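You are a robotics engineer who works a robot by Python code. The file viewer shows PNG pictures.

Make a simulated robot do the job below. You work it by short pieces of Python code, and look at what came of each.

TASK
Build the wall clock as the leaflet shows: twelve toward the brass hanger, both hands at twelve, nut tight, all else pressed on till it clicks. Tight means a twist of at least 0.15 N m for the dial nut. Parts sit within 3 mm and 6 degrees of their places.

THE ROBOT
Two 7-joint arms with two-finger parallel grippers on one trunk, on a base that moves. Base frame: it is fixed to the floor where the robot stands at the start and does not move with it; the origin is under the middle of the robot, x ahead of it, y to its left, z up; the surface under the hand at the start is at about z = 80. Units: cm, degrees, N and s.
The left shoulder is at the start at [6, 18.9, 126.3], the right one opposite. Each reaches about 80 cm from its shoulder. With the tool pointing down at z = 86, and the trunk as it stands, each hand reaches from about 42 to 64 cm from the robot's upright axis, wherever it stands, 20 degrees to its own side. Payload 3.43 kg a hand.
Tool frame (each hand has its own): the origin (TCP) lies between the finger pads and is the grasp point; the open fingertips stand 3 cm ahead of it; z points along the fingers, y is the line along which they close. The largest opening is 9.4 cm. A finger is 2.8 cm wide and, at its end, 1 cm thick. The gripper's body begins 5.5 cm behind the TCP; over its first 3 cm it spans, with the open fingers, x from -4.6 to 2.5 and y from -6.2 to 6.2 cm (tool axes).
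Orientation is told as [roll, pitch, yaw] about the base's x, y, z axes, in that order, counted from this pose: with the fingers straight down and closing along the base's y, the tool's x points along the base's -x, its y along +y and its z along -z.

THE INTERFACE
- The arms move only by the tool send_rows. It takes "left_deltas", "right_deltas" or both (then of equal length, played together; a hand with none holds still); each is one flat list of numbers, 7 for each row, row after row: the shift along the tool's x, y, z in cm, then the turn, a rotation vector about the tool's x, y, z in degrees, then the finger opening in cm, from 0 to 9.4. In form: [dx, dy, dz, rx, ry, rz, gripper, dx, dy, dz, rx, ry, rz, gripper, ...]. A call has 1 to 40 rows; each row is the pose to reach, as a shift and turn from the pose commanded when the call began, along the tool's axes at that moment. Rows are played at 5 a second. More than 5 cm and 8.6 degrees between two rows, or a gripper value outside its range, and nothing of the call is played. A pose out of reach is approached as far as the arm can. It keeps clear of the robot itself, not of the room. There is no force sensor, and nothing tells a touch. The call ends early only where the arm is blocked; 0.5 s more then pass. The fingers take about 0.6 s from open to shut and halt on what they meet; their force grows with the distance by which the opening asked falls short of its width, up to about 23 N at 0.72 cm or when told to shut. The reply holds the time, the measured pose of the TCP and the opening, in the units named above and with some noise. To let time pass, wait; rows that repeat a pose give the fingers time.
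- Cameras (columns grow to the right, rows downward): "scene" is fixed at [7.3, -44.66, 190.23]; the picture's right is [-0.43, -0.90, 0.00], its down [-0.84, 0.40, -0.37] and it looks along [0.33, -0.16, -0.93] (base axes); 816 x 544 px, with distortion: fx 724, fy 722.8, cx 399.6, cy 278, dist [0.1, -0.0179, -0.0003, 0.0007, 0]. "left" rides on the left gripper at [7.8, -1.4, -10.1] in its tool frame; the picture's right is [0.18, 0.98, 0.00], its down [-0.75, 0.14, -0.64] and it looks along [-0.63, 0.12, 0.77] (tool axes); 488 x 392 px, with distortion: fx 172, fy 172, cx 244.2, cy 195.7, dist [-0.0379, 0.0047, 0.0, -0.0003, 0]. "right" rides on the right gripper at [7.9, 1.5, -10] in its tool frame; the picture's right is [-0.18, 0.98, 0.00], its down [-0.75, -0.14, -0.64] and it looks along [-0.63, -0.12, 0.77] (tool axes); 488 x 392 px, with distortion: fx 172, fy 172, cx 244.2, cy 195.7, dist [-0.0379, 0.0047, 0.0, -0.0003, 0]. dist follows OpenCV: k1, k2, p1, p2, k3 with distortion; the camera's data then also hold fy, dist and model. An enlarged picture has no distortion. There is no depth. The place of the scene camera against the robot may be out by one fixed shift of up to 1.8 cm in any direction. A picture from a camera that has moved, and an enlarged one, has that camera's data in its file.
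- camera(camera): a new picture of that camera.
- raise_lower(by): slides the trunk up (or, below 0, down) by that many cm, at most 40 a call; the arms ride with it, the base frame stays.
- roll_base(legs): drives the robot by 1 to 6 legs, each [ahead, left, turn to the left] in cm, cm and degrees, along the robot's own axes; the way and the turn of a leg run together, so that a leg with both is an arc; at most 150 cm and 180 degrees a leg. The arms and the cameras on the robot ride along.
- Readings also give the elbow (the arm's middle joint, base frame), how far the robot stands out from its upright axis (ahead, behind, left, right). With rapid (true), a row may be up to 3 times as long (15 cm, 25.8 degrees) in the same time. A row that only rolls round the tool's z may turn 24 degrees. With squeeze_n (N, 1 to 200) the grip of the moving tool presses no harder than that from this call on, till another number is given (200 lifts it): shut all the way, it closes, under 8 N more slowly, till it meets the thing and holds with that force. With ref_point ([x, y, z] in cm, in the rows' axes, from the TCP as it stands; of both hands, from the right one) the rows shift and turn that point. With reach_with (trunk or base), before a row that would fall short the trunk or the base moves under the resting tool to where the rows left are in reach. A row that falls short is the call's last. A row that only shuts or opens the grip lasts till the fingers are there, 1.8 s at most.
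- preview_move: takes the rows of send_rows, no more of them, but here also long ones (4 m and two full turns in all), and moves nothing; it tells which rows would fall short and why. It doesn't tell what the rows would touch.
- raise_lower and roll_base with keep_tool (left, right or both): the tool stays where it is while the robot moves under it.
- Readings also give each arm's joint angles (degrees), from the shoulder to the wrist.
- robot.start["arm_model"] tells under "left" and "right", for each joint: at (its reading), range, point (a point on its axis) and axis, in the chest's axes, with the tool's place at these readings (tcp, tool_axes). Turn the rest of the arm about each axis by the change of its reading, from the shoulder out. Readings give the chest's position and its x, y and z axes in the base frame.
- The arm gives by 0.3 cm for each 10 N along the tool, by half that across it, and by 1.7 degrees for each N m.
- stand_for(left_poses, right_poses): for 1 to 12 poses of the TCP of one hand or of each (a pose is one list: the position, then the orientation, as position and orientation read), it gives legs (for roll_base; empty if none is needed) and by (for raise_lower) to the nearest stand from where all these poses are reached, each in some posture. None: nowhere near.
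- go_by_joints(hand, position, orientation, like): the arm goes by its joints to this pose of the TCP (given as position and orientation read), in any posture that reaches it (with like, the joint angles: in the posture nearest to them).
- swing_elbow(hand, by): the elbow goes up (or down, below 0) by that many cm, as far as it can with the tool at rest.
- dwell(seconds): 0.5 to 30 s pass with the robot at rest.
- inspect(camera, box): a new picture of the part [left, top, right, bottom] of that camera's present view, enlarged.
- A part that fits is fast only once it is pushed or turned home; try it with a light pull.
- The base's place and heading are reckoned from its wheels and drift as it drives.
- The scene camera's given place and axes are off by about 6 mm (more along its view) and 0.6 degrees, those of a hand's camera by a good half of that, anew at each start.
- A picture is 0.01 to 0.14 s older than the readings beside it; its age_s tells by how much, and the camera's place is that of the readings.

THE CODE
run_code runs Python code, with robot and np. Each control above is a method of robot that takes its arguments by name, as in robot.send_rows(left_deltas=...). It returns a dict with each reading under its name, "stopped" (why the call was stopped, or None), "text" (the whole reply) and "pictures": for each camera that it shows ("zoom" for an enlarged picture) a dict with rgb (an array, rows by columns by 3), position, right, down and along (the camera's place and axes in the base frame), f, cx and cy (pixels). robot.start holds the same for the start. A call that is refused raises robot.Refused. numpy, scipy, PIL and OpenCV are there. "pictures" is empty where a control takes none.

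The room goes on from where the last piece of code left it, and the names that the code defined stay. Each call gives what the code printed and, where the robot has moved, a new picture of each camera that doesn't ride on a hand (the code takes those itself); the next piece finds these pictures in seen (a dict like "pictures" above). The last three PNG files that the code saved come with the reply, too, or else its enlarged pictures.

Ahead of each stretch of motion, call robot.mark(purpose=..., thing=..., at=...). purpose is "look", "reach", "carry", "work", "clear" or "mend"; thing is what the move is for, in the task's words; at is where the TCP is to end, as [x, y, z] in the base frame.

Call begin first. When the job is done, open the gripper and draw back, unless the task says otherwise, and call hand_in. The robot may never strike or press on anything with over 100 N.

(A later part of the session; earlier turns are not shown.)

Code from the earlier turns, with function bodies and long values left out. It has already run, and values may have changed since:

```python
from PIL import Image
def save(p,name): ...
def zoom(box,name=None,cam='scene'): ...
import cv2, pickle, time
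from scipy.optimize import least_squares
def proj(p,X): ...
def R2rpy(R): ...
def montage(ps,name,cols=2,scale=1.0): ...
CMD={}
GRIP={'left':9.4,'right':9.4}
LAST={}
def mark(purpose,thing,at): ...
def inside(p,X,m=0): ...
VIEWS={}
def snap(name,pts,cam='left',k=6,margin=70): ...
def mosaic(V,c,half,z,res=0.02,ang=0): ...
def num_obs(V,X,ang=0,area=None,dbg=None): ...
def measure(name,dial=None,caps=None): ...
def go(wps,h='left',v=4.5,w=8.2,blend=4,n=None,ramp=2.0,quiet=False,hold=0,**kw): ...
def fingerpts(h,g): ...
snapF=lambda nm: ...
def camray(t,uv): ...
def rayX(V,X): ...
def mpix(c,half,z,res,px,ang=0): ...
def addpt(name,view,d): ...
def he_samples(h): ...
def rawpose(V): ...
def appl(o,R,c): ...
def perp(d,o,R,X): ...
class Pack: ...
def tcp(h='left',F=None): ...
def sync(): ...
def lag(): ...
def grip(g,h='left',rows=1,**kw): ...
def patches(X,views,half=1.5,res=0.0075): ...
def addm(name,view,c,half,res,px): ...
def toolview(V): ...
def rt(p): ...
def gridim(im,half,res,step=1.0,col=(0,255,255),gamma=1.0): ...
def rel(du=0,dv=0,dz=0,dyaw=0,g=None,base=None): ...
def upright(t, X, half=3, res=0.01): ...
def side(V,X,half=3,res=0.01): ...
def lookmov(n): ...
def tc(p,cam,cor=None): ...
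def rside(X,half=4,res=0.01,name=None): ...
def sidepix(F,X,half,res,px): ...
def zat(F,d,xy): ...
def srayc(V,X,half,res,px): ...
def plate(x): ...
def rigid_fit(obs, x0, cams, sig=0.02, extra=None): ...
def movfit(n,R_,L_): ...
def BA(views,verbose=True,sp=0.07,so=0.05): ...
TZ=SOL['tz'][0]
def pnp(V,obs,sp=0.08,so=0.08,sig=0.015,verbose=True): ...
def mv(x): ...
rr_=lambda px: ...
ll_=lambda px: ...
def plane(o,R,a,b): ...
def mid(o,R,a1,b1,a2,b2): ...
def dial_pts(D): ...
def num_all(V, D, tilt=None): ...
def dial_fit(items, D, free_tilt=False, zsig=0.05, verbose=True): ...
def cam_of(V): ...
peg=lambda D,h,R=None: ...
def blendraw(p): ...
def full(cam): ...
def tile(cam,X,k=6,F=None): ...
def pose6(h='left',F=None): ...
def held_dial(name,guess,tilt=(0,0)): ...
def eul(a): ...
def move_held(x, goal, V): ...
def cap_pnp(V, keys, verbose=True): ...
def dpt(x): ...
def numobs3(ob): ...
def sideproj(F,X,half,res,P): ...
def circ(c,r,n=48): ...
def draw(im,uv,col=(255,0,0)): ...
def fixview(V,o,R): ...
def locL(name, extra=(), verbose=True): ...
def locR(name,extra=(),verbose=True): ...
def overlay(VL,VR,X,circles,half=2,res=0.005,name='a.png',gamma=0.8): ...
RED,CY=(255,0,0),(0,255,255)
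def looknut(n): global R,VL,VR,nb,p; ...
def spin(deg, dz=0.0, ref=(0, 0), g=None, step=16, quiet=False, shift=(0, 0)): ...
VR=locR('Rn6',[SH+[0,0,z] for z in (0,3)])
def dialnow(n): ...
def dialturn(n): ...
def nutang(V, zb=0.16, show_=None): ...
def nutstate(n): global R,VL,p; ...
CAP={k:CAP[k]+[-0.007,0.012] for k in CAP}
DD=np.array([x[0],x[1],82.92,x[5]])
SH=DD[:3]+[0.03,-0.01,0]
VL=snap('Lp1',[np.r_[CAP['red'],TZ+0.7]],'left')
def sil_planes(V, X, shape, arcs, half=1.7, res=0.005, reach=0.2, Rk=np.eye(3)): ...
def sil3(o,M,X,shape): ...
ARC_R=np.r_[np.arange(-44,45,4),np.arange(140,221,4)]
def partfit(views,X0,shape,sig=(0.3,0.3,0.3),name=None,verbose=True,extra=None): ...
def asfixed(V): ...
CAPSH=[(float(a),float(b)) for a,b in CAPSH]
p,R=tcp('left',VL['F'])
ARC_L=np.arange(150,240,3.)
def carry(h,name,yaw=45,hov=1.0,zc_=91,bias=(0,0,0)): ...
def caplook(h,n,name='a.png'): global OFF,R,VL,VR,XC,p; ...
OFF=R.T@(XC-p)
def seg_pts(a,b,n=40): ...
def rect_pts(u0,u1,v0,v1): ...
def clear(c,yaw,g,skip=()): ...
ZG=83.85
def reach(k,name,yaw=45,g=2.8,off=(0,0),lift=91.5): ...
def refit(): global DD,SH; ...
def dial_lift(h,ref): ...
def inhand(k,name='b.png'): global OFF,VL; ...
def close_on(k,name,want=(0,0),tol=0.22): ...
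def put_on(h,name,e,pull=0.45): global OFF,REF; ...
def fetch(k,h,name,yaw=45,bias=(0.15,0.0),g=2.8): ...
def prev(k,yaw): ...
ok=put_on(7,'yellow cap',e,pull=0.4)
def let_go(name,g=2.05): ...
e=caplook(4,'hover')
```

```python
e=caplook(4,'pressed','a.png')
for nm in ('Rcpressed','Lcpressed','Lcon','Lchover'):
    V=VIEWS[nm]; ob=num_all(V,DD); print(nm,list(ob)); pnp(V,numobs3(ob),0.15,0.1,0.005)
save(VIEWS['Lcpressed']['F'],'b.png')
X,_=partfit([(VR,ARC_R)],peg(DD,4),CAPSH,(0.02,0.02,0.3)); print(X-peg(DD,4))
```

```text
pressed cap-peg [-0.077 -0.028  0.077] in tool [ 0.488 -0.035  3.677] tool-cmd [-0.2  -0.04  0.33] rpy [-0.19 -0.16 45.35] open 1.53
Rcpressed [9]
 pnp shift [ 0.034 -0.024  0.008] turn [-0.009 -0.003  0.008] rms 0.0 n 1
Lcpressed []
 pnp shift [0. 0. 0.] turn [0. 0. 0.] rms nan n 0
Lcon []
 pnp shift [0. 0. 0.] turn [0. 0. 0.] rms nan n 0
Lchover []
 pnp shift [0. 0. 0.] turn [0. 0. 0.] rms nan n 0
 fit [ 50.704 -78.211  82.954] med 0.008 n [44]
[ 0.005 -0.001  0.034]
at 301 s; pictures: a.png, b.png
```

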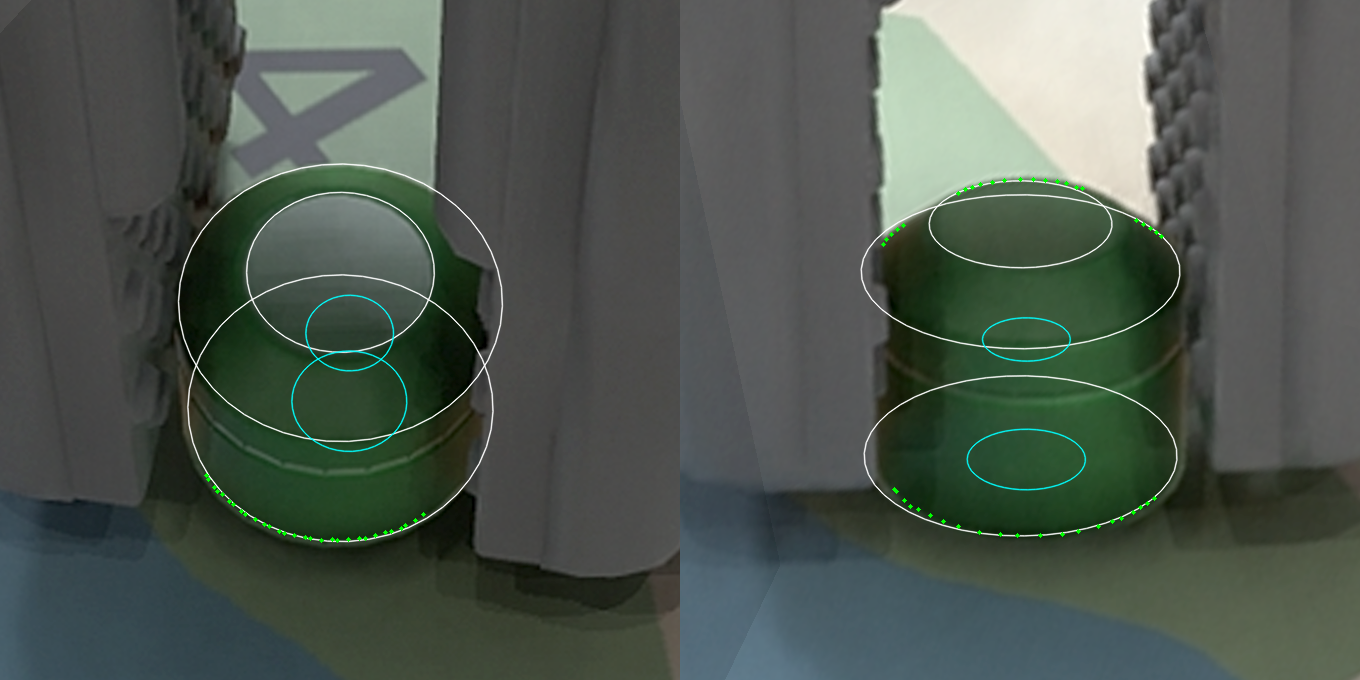

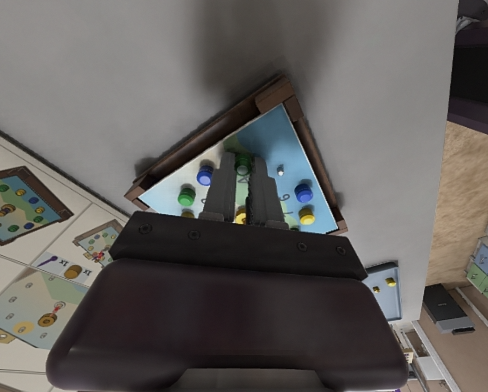

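```python
MOUNT={h:np.array([0.008,0.02,0.0]) for h in (12,1,2,3,6,7,8,9,10,11)}
def capX(h): return peg(DD,h)+MOUNT[h]
def loc2(V,sp=0.2,so=0.4,verbose=True):
    ob=numobs3(num_all(V,DD)); o0,Ra=cam_of(V); x=np.zeros(6); o,Rc=o0,Ra
    for reach in (0.3,0.12):
        V1=fixview(V,o,Rc); S=[]
        for h in MOUNT:
            C=capX(h)+[0,0,0.66]
            if not any(inside(t,C,25) for t in V1['tiles']): continue
            _,M,im,pts,_=sil_planes(V1,capX(h),CAPSH,np.arange(0,360,10),half=1.45,res=0.007,reach=reach)
            if len(M)>5: S.append((h,M@Rc))
        def f(x):
            o,R_=appl(o0,Ra,x)
            return np.concatenate([sil3(o,Mc@R_.T,capX(h),CAPSH)/0.012 for h,Mc in S]+[perp(d,o,R_,np.array(X,float))/0.005 for d,X in ob for _ in range(3)]+[x/np.repeat([sp,so],3)]*4)
        for fs in ((8,2) if reach>0.2 else (1.5,)): x=least_squares(f,x,loss='cauchy',f_scale=fs).x
        o,Rc=appl(o0,Ra,x)
    if verbose: print(' loc2',V['cam'],'shift',(o-o0).round(2),'turn',x[3:].round(2),'numerals',len(ob),'inliers',{h:int((np.abs(sil3(o,Mc@Rc.T,capX(h),CAPSH))<0.025).sum()) for h,Mc in S})
    return o,Rc
def locL(name,extra=(),verbose=True):
    F=full('left'); p,R=tcp('left',F)
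    vis=[X for X in dial_pts(DD)+[capX(h)+[0,0,0.66] for h in MOUNT] if proj(F,X)[1]<225 and inside(F,X,8)]
    V=snap(name,[p+R@[0,0,3.2]]+list(extra)+vis,margin=75)
    o,Rc=loc2(V,0.15,0.25,verbose); o0,Ra=cam_of(V); dR=Rc@Ra.T
    return fixview(V,o,Rc),o+dR@(p-o0),dR@R
def locR(name,extra=(),verbose=True):
    V=snap(name,list(extra)+dial_pts(DD)+[capX(h)+[0,0,0.66] for h in MOUNT],'right',margin=75)
    o,Rc=loc2(V,0.2,0.4,verbose); return fixview(V,o,Rc)
def dialnow(n):
    return cam_of(locR('Rd'+n,(),False))
def caplook(h,n,name='a.png',verbose=True):
    global VL,VR,p,R,XC,OFF
    P=peg(DD,h)
    VL,p,R=locL('Lc'+n,[P+[0,0,1]],verbose); VR=locR('Rc'+n,[P+[0,0,1]],verbose)
    XC,ims=partfit([(VL,ARC_L),(VR,ARC_R)],p+R@OFF,CAPSH,(0.15,0.15,0.2),name,False,extra=[(P,0.3,CY),(P+[0,0,0.7],0.22,CY)])
    print(n,'cap-peg',(XC-P).round(3),'in tool',(R.T@(XC-p)).round(3),'tool-cmd',(p-CMD['left'][:3]).round(2),'rpy',R2rpy(R).round(2),'open',LAST['left_opening'])
    return XC-P
import time; t0=time.time()
e=caplook(4,'pressed','a.png'); print(time.time()-t0)
ims=[]
for V in (VL,VR):
    im=side(V,DD[:3]+[-2,-2,0],9,0.0225)
    for h in MOUNT:
        for r_,z in CAPSH[::2]: draw(im,sideproj(V['F'],DD[:3]+[-2,-2,0],9,0.0225,circ(capX(h)+[0,0,z],r_)),(255,255,255))
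    ims.append(im)
montage(ims,'b.png')
```

```text
loc2 left shift [ 0.07  0.08 -0.03] turn [ 0.14 -0.17  0.13] numerals 0 inliers {1: 17, 2: 36, 3: 26, 6: 36, 7: 36}
 loc2 right shift [-0.05  0.01 -0.08] turn [-0.09 -0.01  0.17] numerals 1 inliers {1: 14, 2: 26, 3: 29, 6: 34, 7: 23, 8: 28, 9: 31, 10: 29, 11: 15}
pressed cap-peg [ 0.018  0.033 -0.03 ] in tool [ 0.455 -0.015  3.739] tool-cmd [-0.11 -0.01  0.28] rpy [-0.27 -0.04 45.14] open 1.53
26.002731323242188
at 301 s; pictures: a.png, b.png
```

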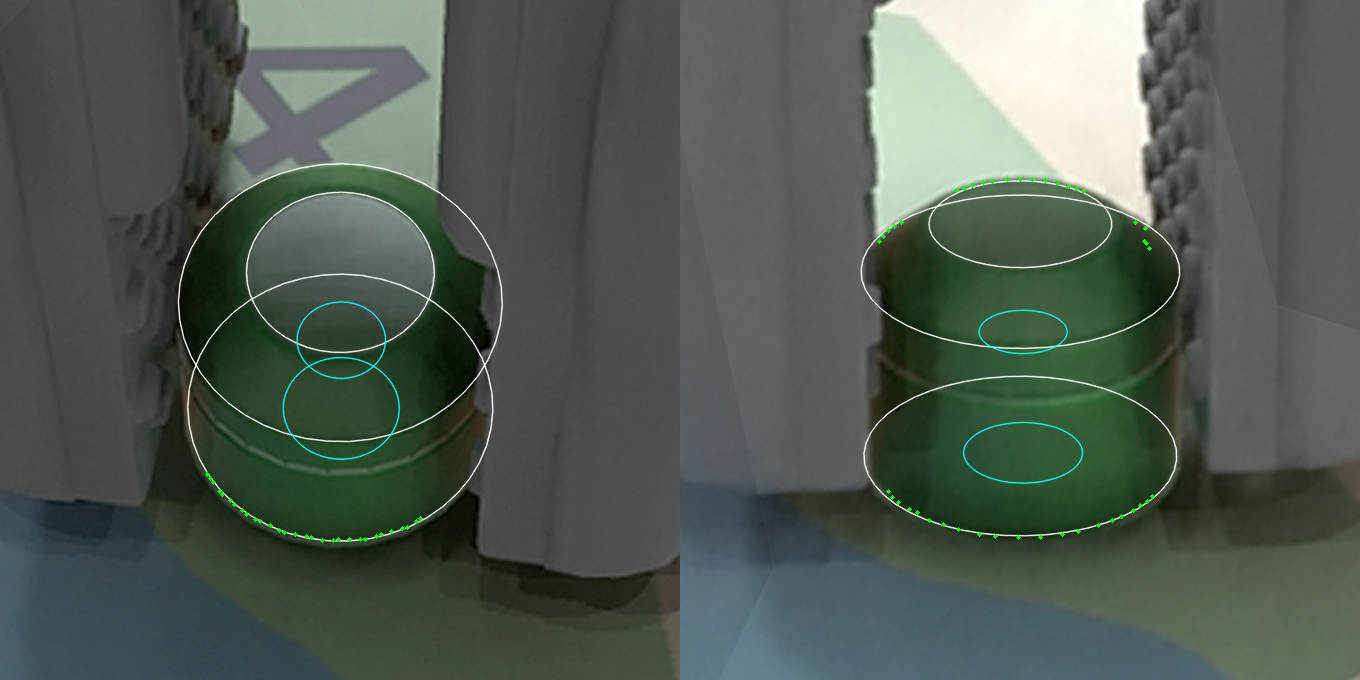

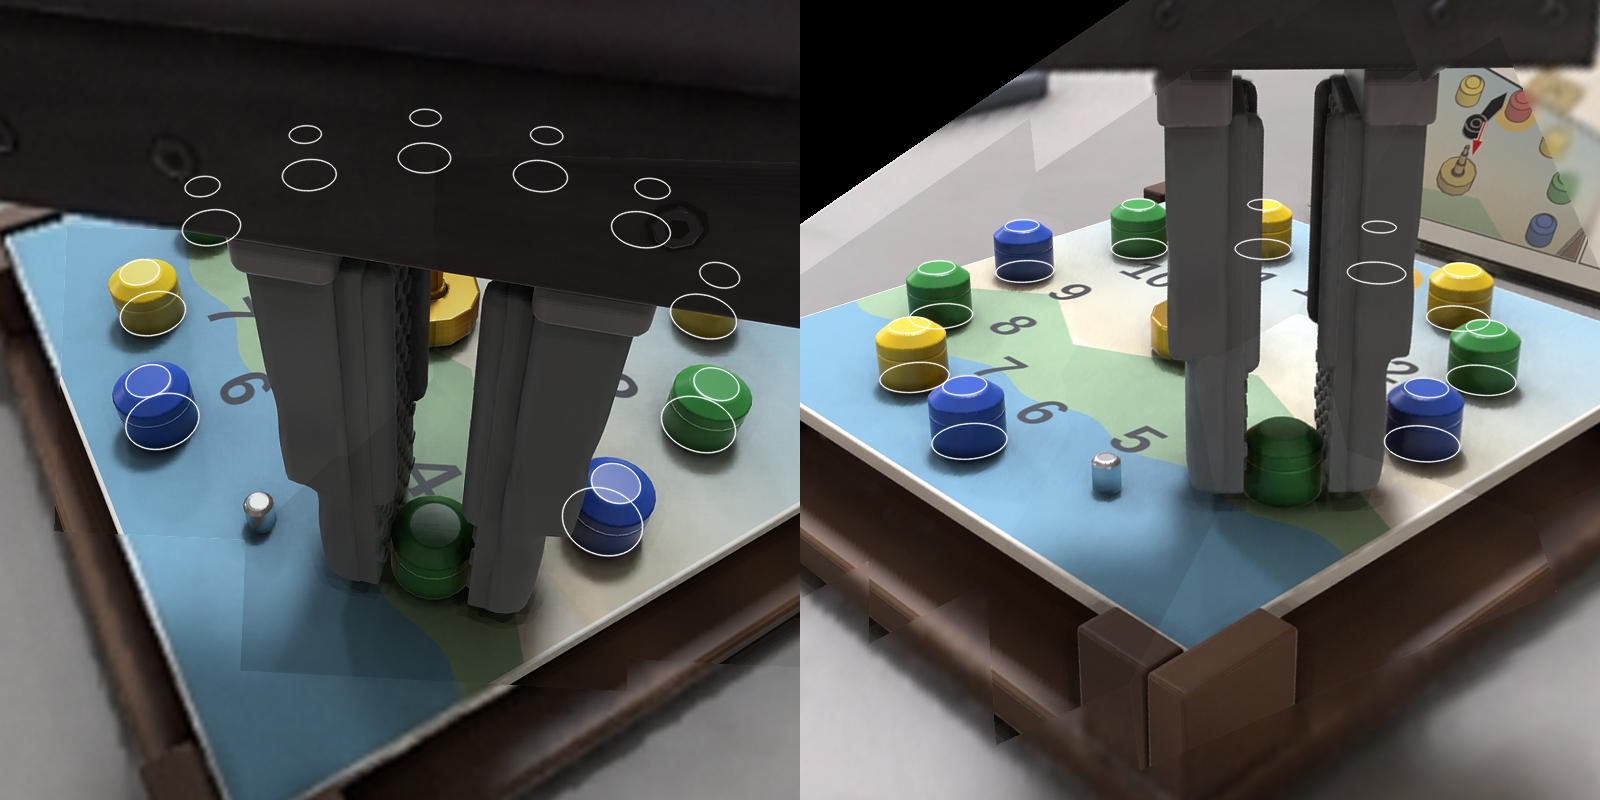

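```python
REF=cam_of(VR); OFF=R.T@(XC-p)
def lift_at(P,ref):
    o,Rc=cam_of(VR); dR=ref[1]@Rc.T; return ref[0]+dR@(P-o)-P
mark('work','green cap',rel(0,0,p[2]+0.42-CMD['left'][2]))
go([rel(0,0,p[2]+0.42-CMD['left'][2])],n=3,quiet=True)
e=caplook(4,'pulled','a.png'); print('dial lift',lift_at(peg(DD,4),REF))
```

```text
loc2 left shift [-0.07  0.01 -0.43] turn [-0.37 -0.21 -0.06] numerals 0 inliers {1: 17, 2: 36, 3: 26, 6: 36, 7: 36}
 loc2 right shift [-0.11 -0.2  -0.67] turn [-0.18  0.64  0.58] numerals 1 inliers {1: 14, 2: 20, 3: 25, 6: 34, 7: 20, 8: 27, 9: 27, 10: 19, 11: 14}
pulled cap-peg [ 0.028  0.041 -0.039] in tool [ 0.445 -0.011  3.769] tool-cmd [-0.12 -0.03 -0.4 ] rpy [-0.28 -0.44 45.25] open 1.53
dial lift [-0.059  0.072  0.268]
at 302 s; pictures: scene, a.png
```

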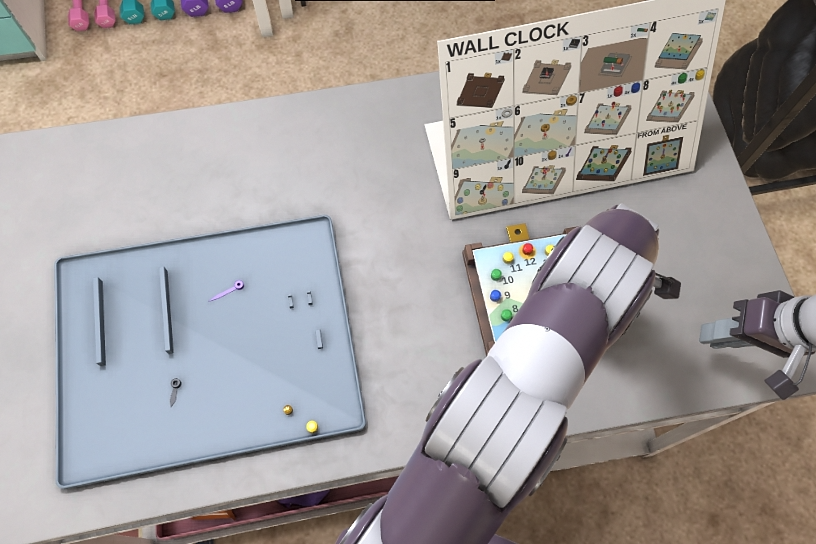

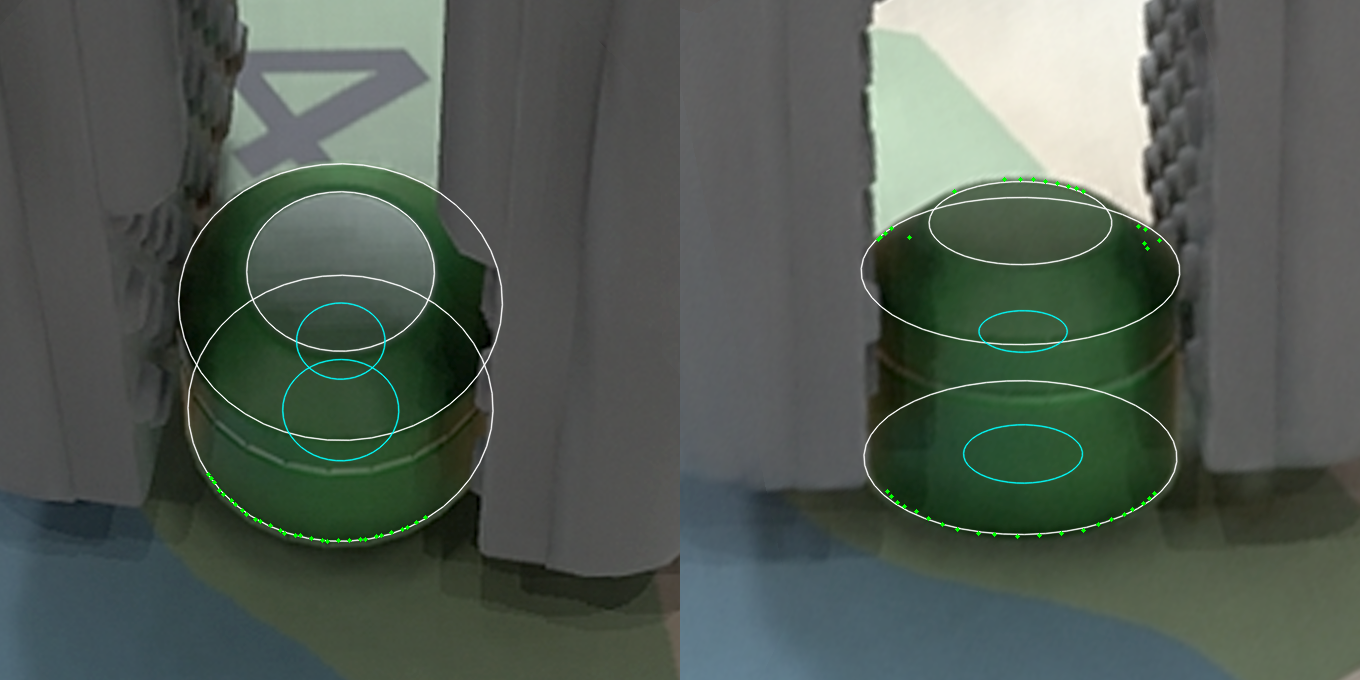

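```python
let_go('green cap'); MOUNT[4]=MOUNT[3].copy()
T=np.r_[CAP['y4']+[0.55,0.05],85.3]; c=CMD['left']
mark('reach','yellow cap',np.r_[T[:2],ZG])
go([np.r_[c[:2],91.5,0,0,c[5],GRIP['left']],np.r_[T[:2],89.5,0,0,-1,3.0],np.r_[T,0,0,-1,3.0]],blend=[2.0,3.0],hold=1)
refit(); inhand('y4','b.png')
VT=snap('Ltop',[np.array([44,-31.4,TZ+0.5]),np.r_[CAP['y4'],TZ],np.r_[CAP['y4']-[2,0],TZ]],'left')
p,R=tcp('left',VT['F'])
im=mosaic(asfixed(VT),CAP['y4'],3.3,TZ+0.9,0.01)
montage([side(asfixed(VT),np.array([44,-31.4,TZ+0.5]),2,0.006),gridim(im,3.3,0.01,gamma=0.7)],'a.png')
```

```text
left t 306.9 pos [ 40.93 -34.59  85.25] rpy [ 0.  -0.5 -0.6] open 3.01 err [-0.33 -0.1  -0.05] q [ 64.  14.  73.  92. -30.  -0.   8.] 
dial moved [ 0.03 -0.08  0.    0.25] 10
y4 in tool [ 0.225 -0.026  5.07 ] vs CAP [ 0.04 -0.04] tool-cmd [-0.32 -0.06 -0.05] open 3.01
at 307 s; pictures: scene, b.png, a.png
```

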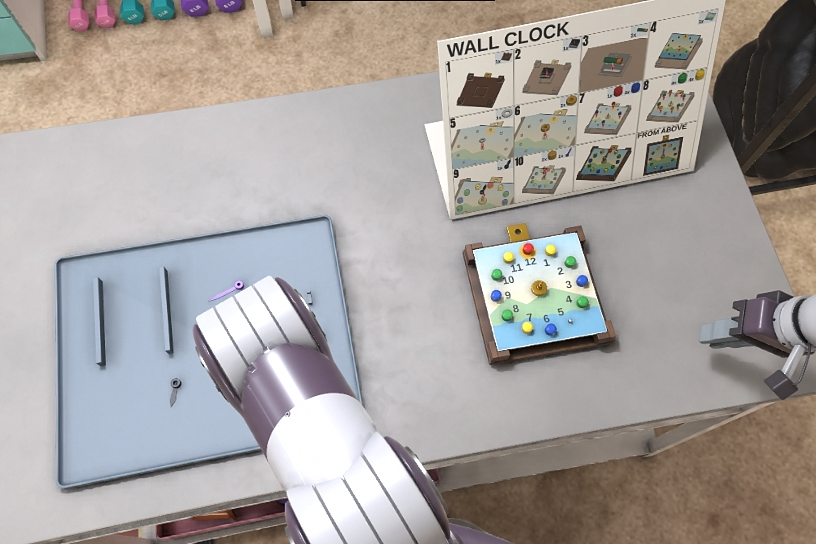

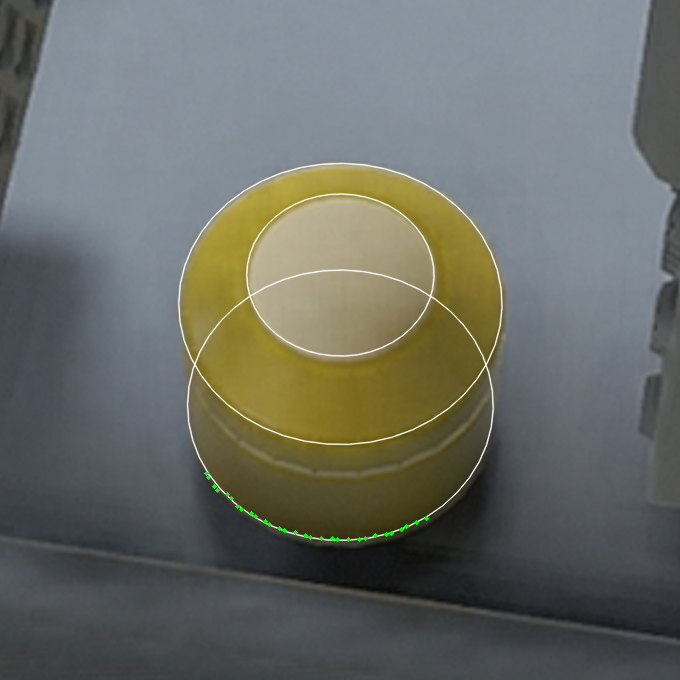

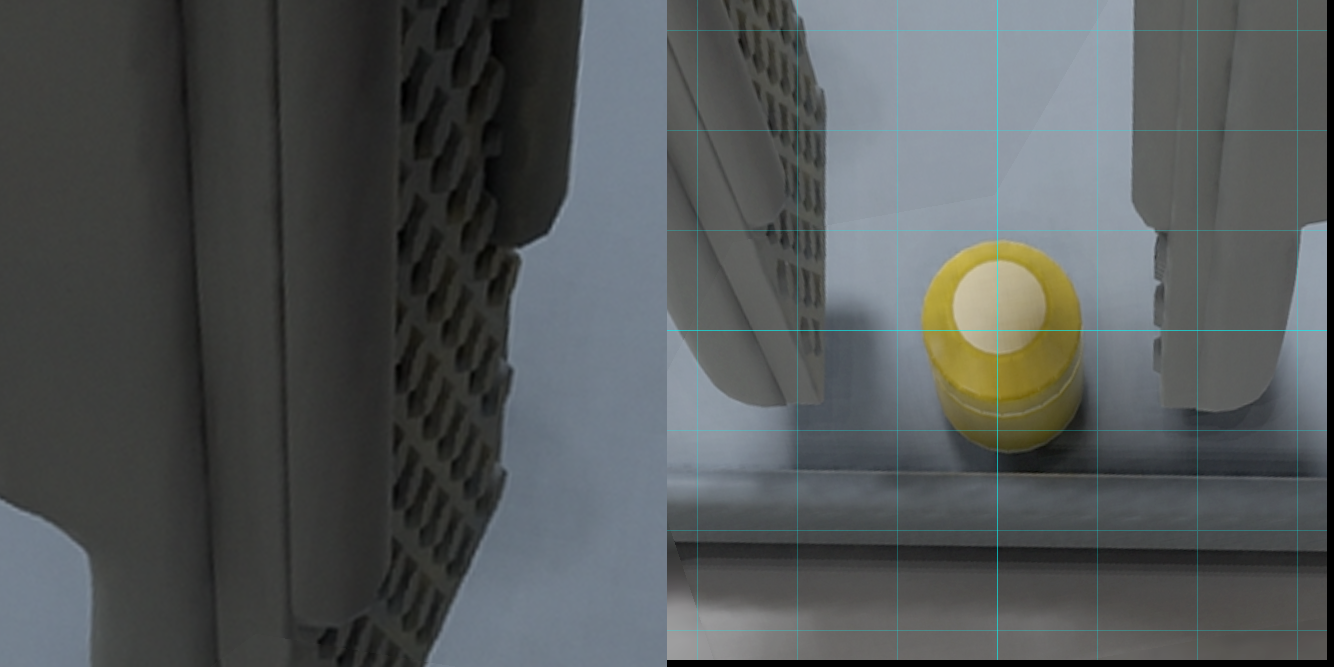

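```python
VR0=locR('Rfree'); REF0=cam_of(VR0)
mark('reach','yellow cap',rel(0.1,0,-1.4))
go([rel(0.1,0,-1.38,0,2.6)],n=4,quiet=True)
inhand('y4','b.png')
close_on('y4','yellow cap',want=(0.35,0))
carry(5,'yellow cap',hov=1.25,bias=np.array([0.1,0.03,0]))
e=caplook(5,'hover')
```

```text
loc2 right shift [ 0.01  0.06 -0.05] turn [-0.09 -0.05  0.11] numerals 5 inliers {12: 33, 1: 13, 2: 26, 3: 26, 6: 33, 7: 26, 8: 27, 9: 29, 10: 29, 11: 27, 4: 36}
y4 in tool [ 0.39  -0.048  3.685] vs CAP [ 0.01 -0.04] tool-cmd [-0.25 -0.04 -0.05] open 2.59
y4 in tool [ 0.388 -0.014  3.679] vs CAP [0.03 0.01] tool-cmd [-0.23 -0.03 -0.06] open 1.52
left t 311.6 pos [ 48.56 -75.64  87.85] rpy [-0.4 -0.2 45.2] open 1.52 err [-0.12 -0.18  0.  ] q [-5. 45. 38. 68. -0. 29. 93.] 
 loc2 left shift [-0.04  0.11 -0.09] turn [-0.03 -0.03  0.12] numerals 3 inliers {1: 23, 2: 36, 3: 36, 6: 9, 7: 10, 4: 35}
 loc2 right shift [-0.01 -0.02 -0.07] turn [-0.09  0.01  0.09] numerals 3 inliers {12: 31, 1: 14, 2: 24, 3: 27, 6: 29, 7: 25, 8: 28, 10: 15, 11: 26, 4: 36}
hover cap-peg [-0.042 -0.009  1.161] in tool [ 0.389 -0.014  3.672] tool-cmd [-0.17 -0.03 -0.09] rpy [-0.34 -0.2  45.07] open 1.52
at 312 s; pictures: scene, b.png, a.png
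```

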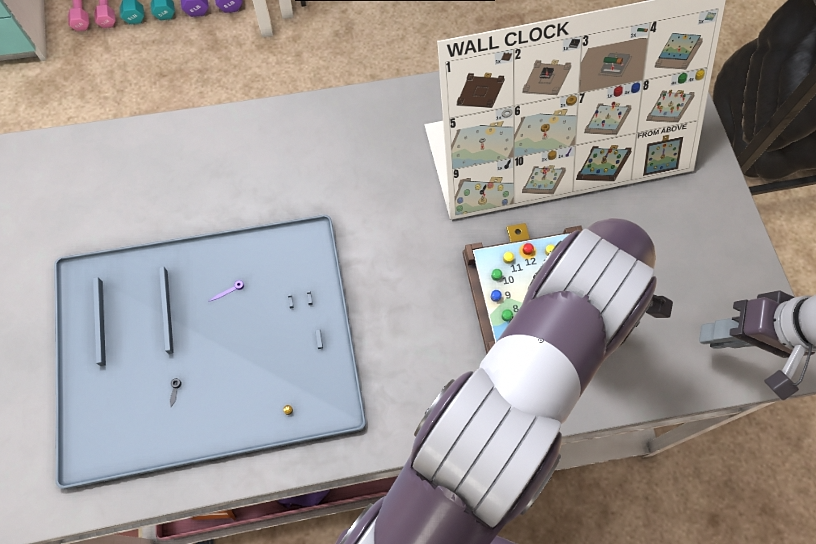

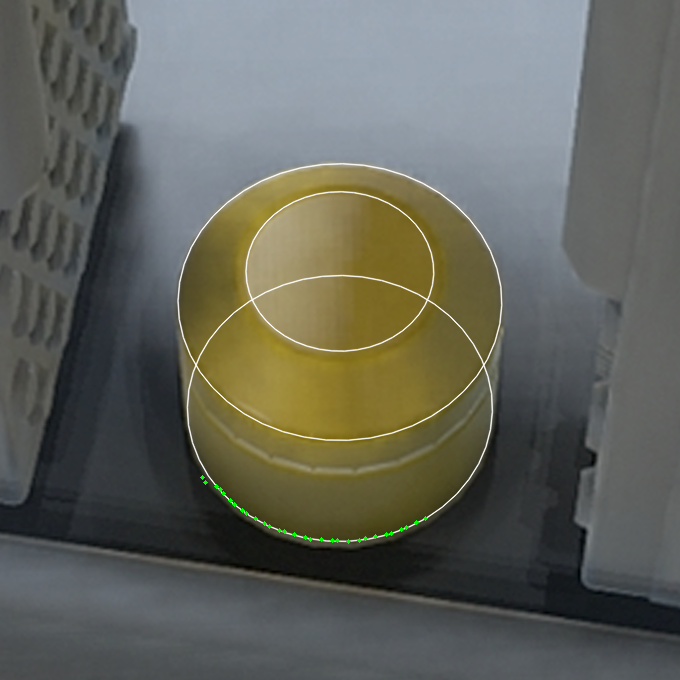

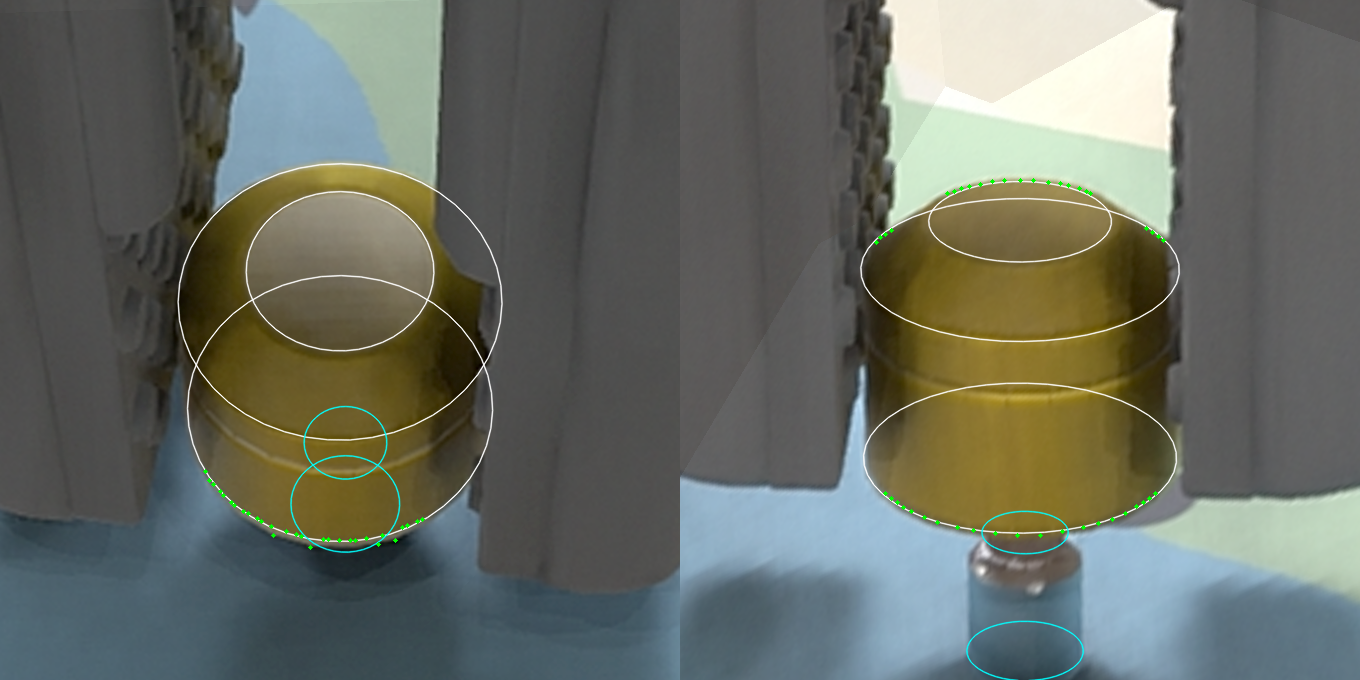

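```python
OFF=R.T@(XC-p); REF=cam_of(VR); zs=DD[2]+OFF[2]; d=-(e-[0.01,0.02,0])[:2]*0.7
dz=zs+0.33-CMD['left'][2]
mark('carry','yellow cap',rel(d[0],d[1],dz))
go([rel(d[0],d[1],-0.2),rel(d[0],d[1],dz)],n=4,blend=0.05,quiet=True)
a=lag(); assert a[2]-CMD['left'][2]<0.17
dz=zs-0.42-CMD['left'][2]
mark('work','yellow cap',rel(0,0,dz))
go([rel(0,0,dz)],n=3,quiet=True)
e1=caplook(5,'pressed',None,False)
assert e1[2]<0.06
go([rel(0,0,p[2]+0.36-CMD['left'][2])],n=3,quiet=True)
e=caplook(5,'pulled','a.png',False); print('dial lift',lift_at(peg(DD,5),REF))
```

```text
at [ 48.546 -75.551  86.92   -0.35   -0.186  45.151] lag [-0.17  -0.113 -0.003 -0.35  -0.186  0.151] open 1.52
pressed cap-peg [ 0.023  0.049 -0.029] in tool [ 0.379 -0.017  3.685] tool-cmd [-0.14  0.    0.4 ] rpy [-0.34 -0.14 44.99] open 1.52
pulled cap-peg [ 0.02   0.058 -0.031] in tool [ 0.327 -0.031  3.797] tool-cmd [-0.19 -0.06 -0.25] rpy [ 0.2  -0.54 45.14] open 1.52
dial lift [-0.021  0.093  0.147]
at 314 s; pictures: scene, a.png
```

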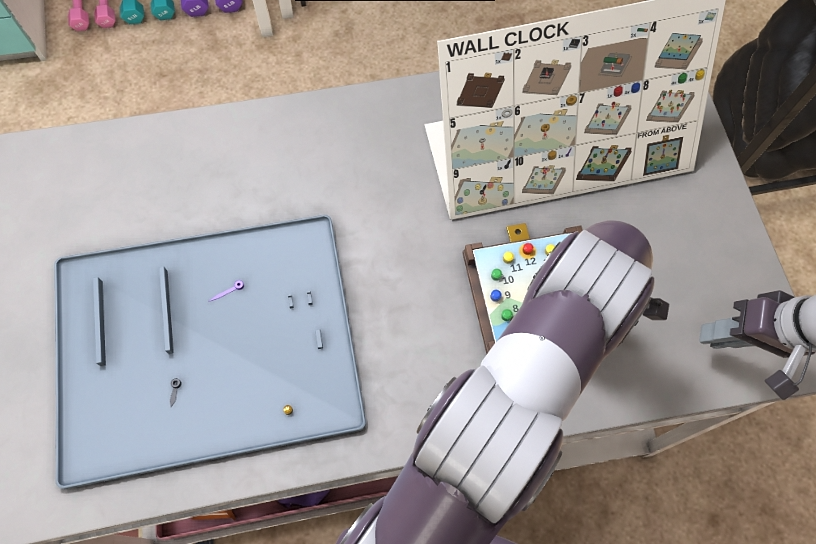

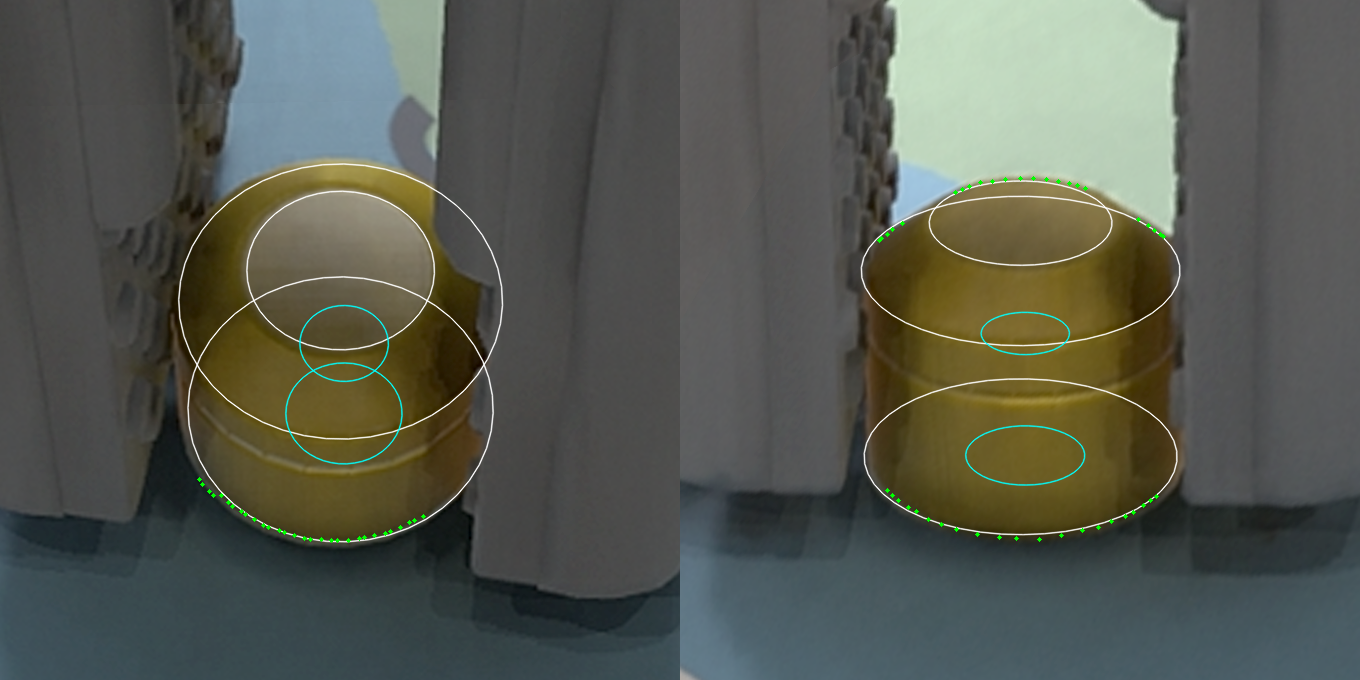

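```python
MOUNT[5]=MOUNT[3].copy()
HH=np.array([51.1,-15.5]); HM=np.array([65.2,-26.6]); HT=np.array([44.0,-31.35])
VS=snap('S30',[np.r_[HH+[-1.5,0.5],TZ],np.r_[HM+[-0.8,2.2],TZ],np.r_[HT,TZ]],'scene',margin=200)
ims=[gridim(mosaic(VS,HH+[-1.5,0.5],3.2,TZ+0.1,0.01),3.2,0.01,gamma=0.8),gridim(mosaic(VS,HM+[-0.8,2.2],3.2,TZ+0.1,0.01),3.2,0.01),gridim(mosaic(VS,HT,1.6,TZ+0.1,0.005),1.6,0.005)]
z=zoom([445,140,581,230]); ims.append(cv2.resize(z['rgb'].astype(np.uint8),(960,640))[:,:900])
montage(ims[:2],'a.png'); montage(ims[2:],'b.png')
# earlier close views of the hands from the left camera
out=[]
for nm,X in (('Lpg4',np.r_[HH+[-1.2,0.4],TZ+0.3]),('Lpb3',np.r_[HH+[-1.2,0.4],TZ+0.3]),('Lp1',np.r_[HM+[-0.6,1.5],TZ+0.3]),('Lpy3',np.r_[HH+[-1.2,0.4],TZ+0.3])):
    out.append(side(asfixed(VIEWS[nm]),X,3.5,0.014))
montage(out,'c.png',cols=4)
```

```text
at 314 s; pictures: a.png, b.png, c.png
```

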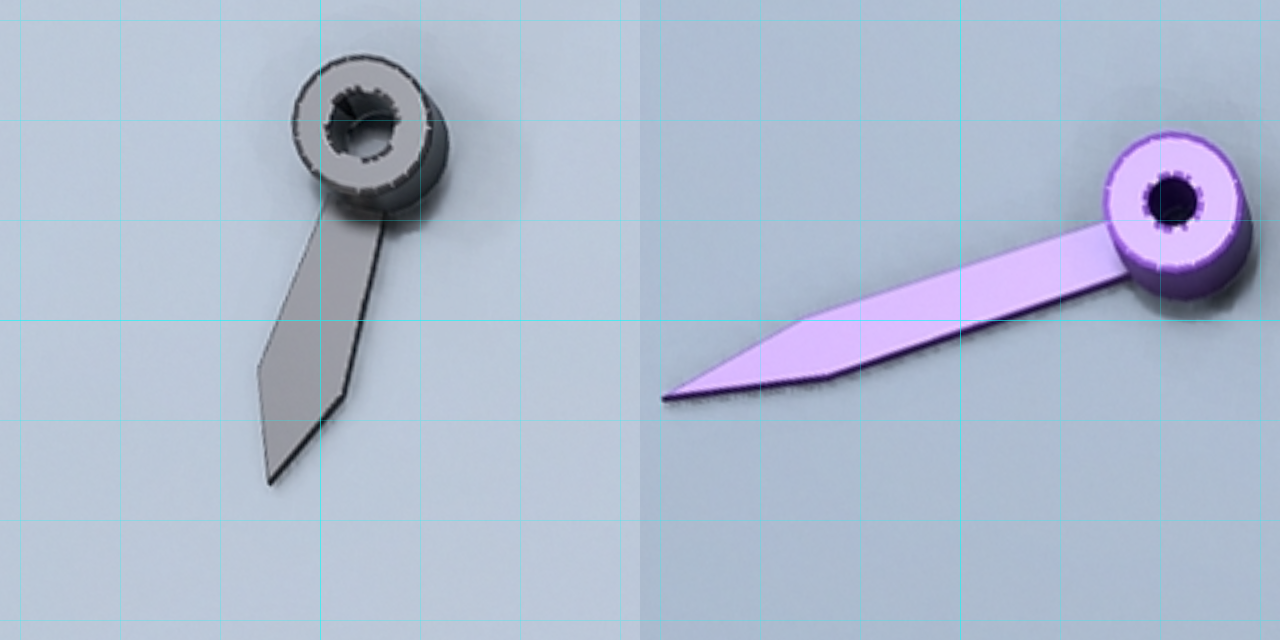

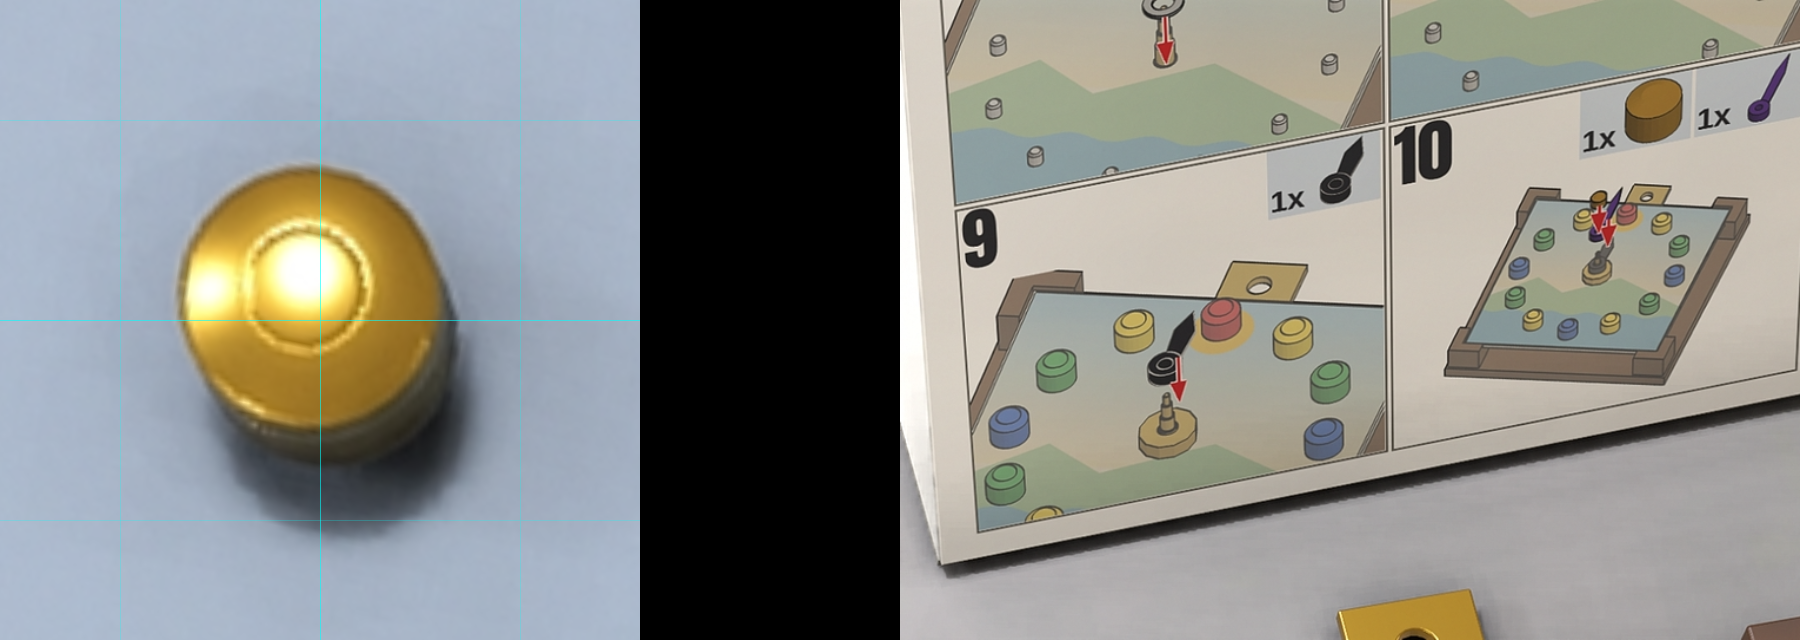

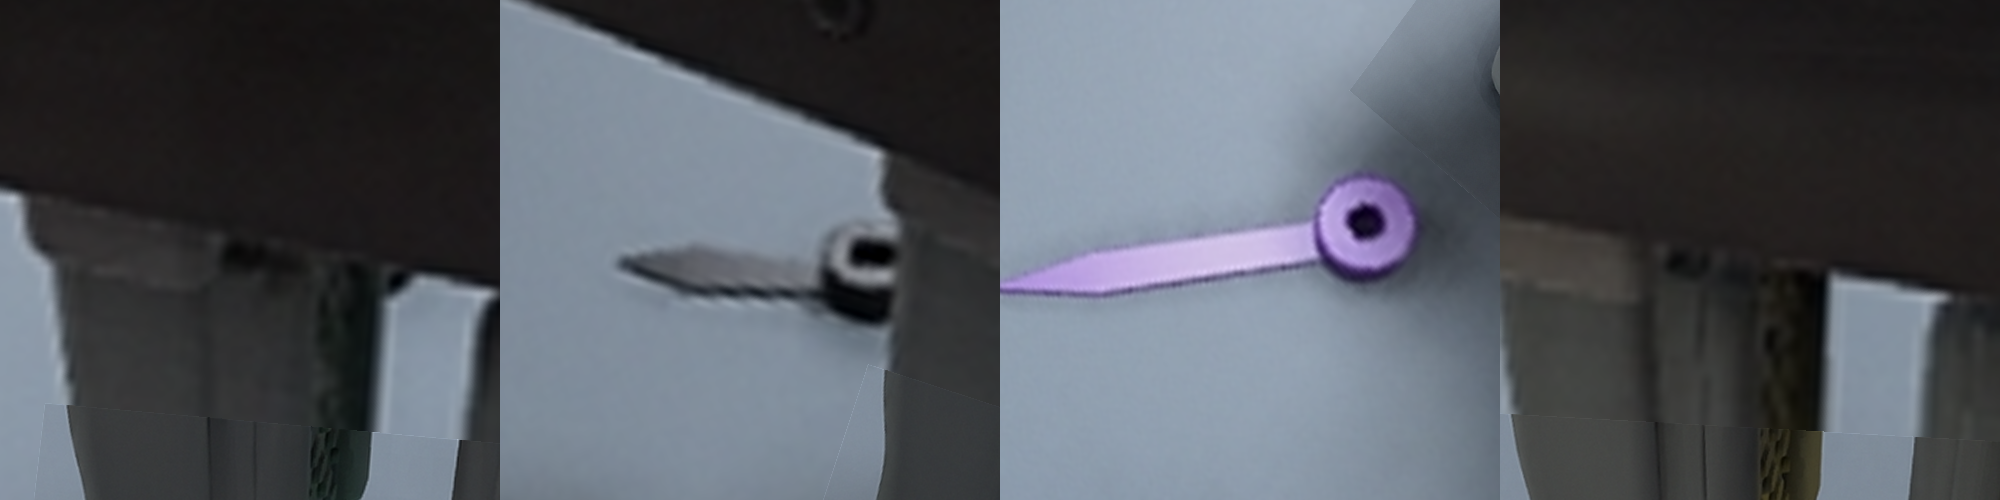

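```python
CAP['hour']=np.array([51.30,-15.56]); CAP['min']=np.array([65.27,-26.62]); ANG={'hour':162.4,'min':107.5}
let_go('yellow cap')
ZG=83.76
reach('hour','hour hand',ANG['hour']-180,2.8,off=(0.22,-0.03))
refit()
VL=snap('Lph',[np.r_[CAP['hour'],TZ+0.3],np.r_[CAP['hour']+[-2.5,0.8],TZ]],'left',margin=110); p,R=tcp('left',VL['F']); print(p,R2rpy(R))
VR0=locR('Rfree',[SH+[0,0,z] for z in (0,3)])
A=gridim(mosaic(toolview(VL),(-1.2,0),2.8,-(p[2]-TZ-0.6),0.007),2.8,0.007,gamma=0.7)
B=side(VR0,SH+[0,0,1.6],2,0.005)
for r_,z in ((0.14,3.2),(0.22,2.6),(0.3,1.8),(0.375,1.0),(1.19,0.9)): draw(B,sideproj(VR0['F'],SH+[0,0,1.6],2,0.005,circ(SH+[0,0,z],r_)),CY)
montage([A,B],'a.png'); print(SH-DD[:3])
```

```text
left t 319.5 pos [ 51.33 -15.59  83.73] rpy [ -0.2  -0.3 -17.4] open 2.83 err [-0.19  0.   -0.03] q [ 83.  50.  39.  67.   1.  24. -59.] 
dial moved [-0.07  0.08  0.   -0.28] 10
[ 51.323 -15.57   83.711] [ -0.217  -0.259 -17.382]
 loc2 right shift [ 0.01  0.02 -0.05] turn [-0.1  -0.03  0.09] numerals 4 inliers {12: 30, 1: 15, 2: 28, 3: 28, 6: 35, 7: 23, 8: 28, 9: 30, 10: 29, 11: 26, 4: 36, 5: 34}
[ 0.03 -0.01  0.  ]
at 320 s; pictures: scene, a.png
```

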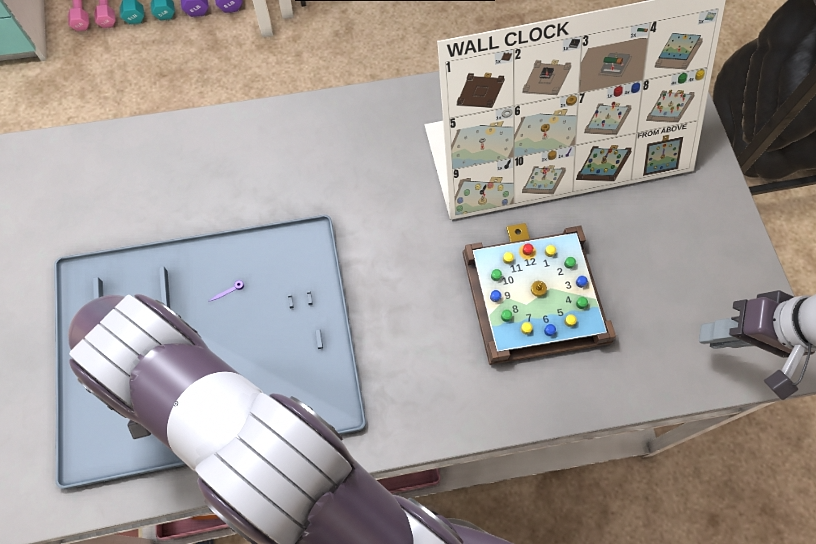

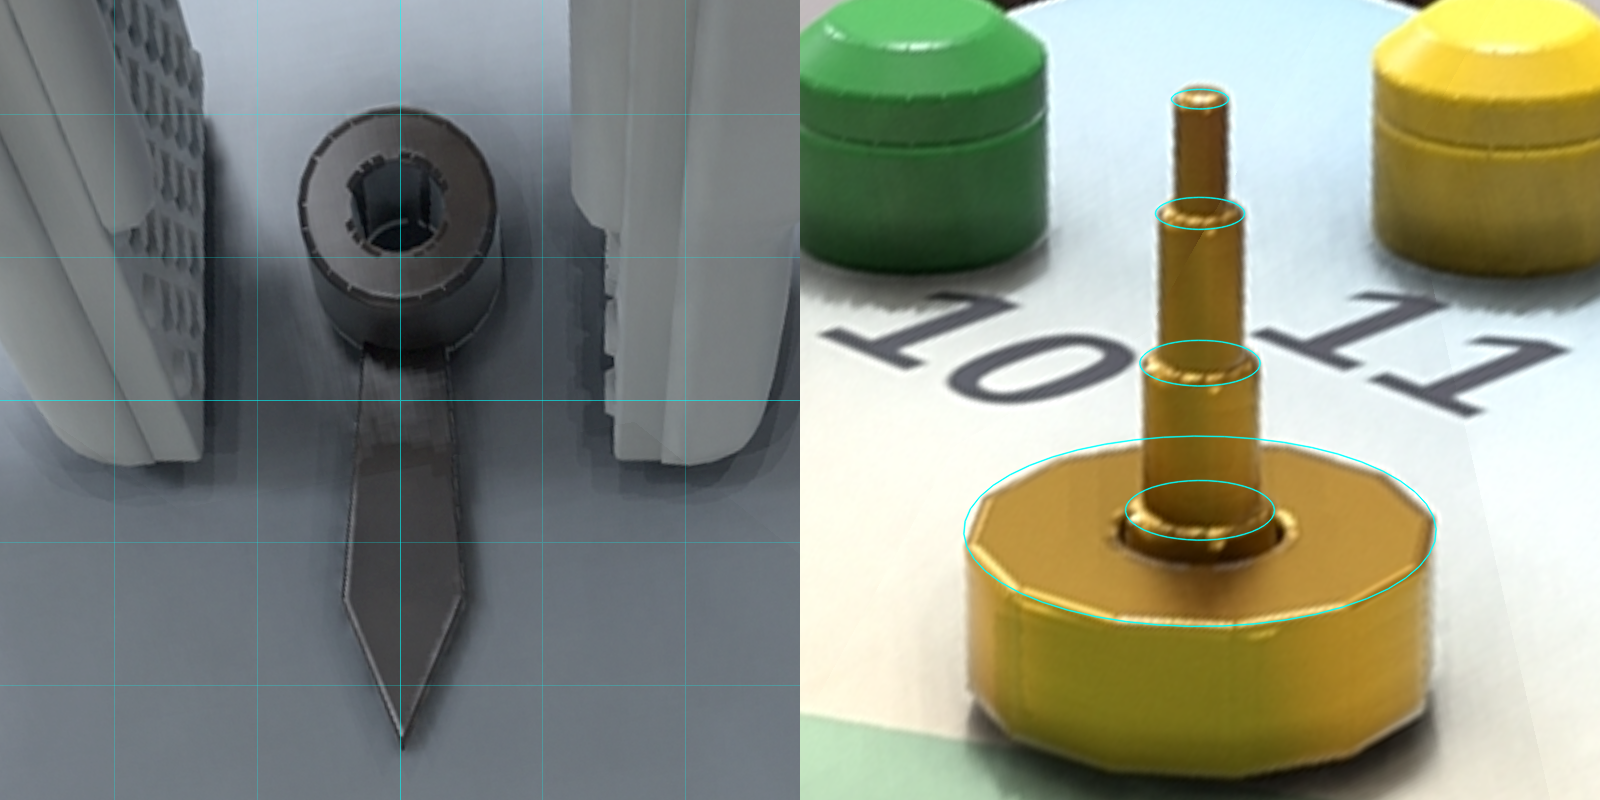

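```python
VS=snap('S31',[SH+[0,0,1]],'scene',margin=200)
ims=[]
for z,r_ in ((0.9,1.17),(3.2,0.14)):
    im=mosaic(VS,SH,1.5,SH[2]+z,0.005); cv2.circle(im,(300,300),int(r_/0.005),(0,255,255),1); ims.append(im)
montage(ims,'b.png')
mark('reach','hour hand',CMD['left'])
grip(0.0)
VL=snap('Lph2',[np.r_[CAP['hour'],TZ+0.3],np.r_[CAP['hour']+[-2.5,0.8],TZ]],'left',margin=110); p,R=tcp('left',VL['F']); print(p,R2rpy(R))
A=gridim(mosaic(toolview(VL),(0,0),1.6,-(p[2]-TZ-0.6),0.004),1.6,0.004,step=0.5,gamma=0.6)
B=gridim(mosaic(toolview(VL),(-1.5,0),2.4,-(p[2]-TZ-0.1),0.006),2.4,0.006,gamma=0.6)
montage([A,B],'a.png')
```

```text
left t 320.1 pos [ 51.23 -15.48  83.7 ] rpy [ -0.1  -0.2 -17.4] open 1.29 err [-0.29  0.11 -0.06] q [ 83.  50.  39.  67.   1.  24. -58.] 
[ 51.217 -15.495  83.69 ] [ -0.107  -0.162 -17.379]
at 320 s; pictures: scene, b.png, a.png
```

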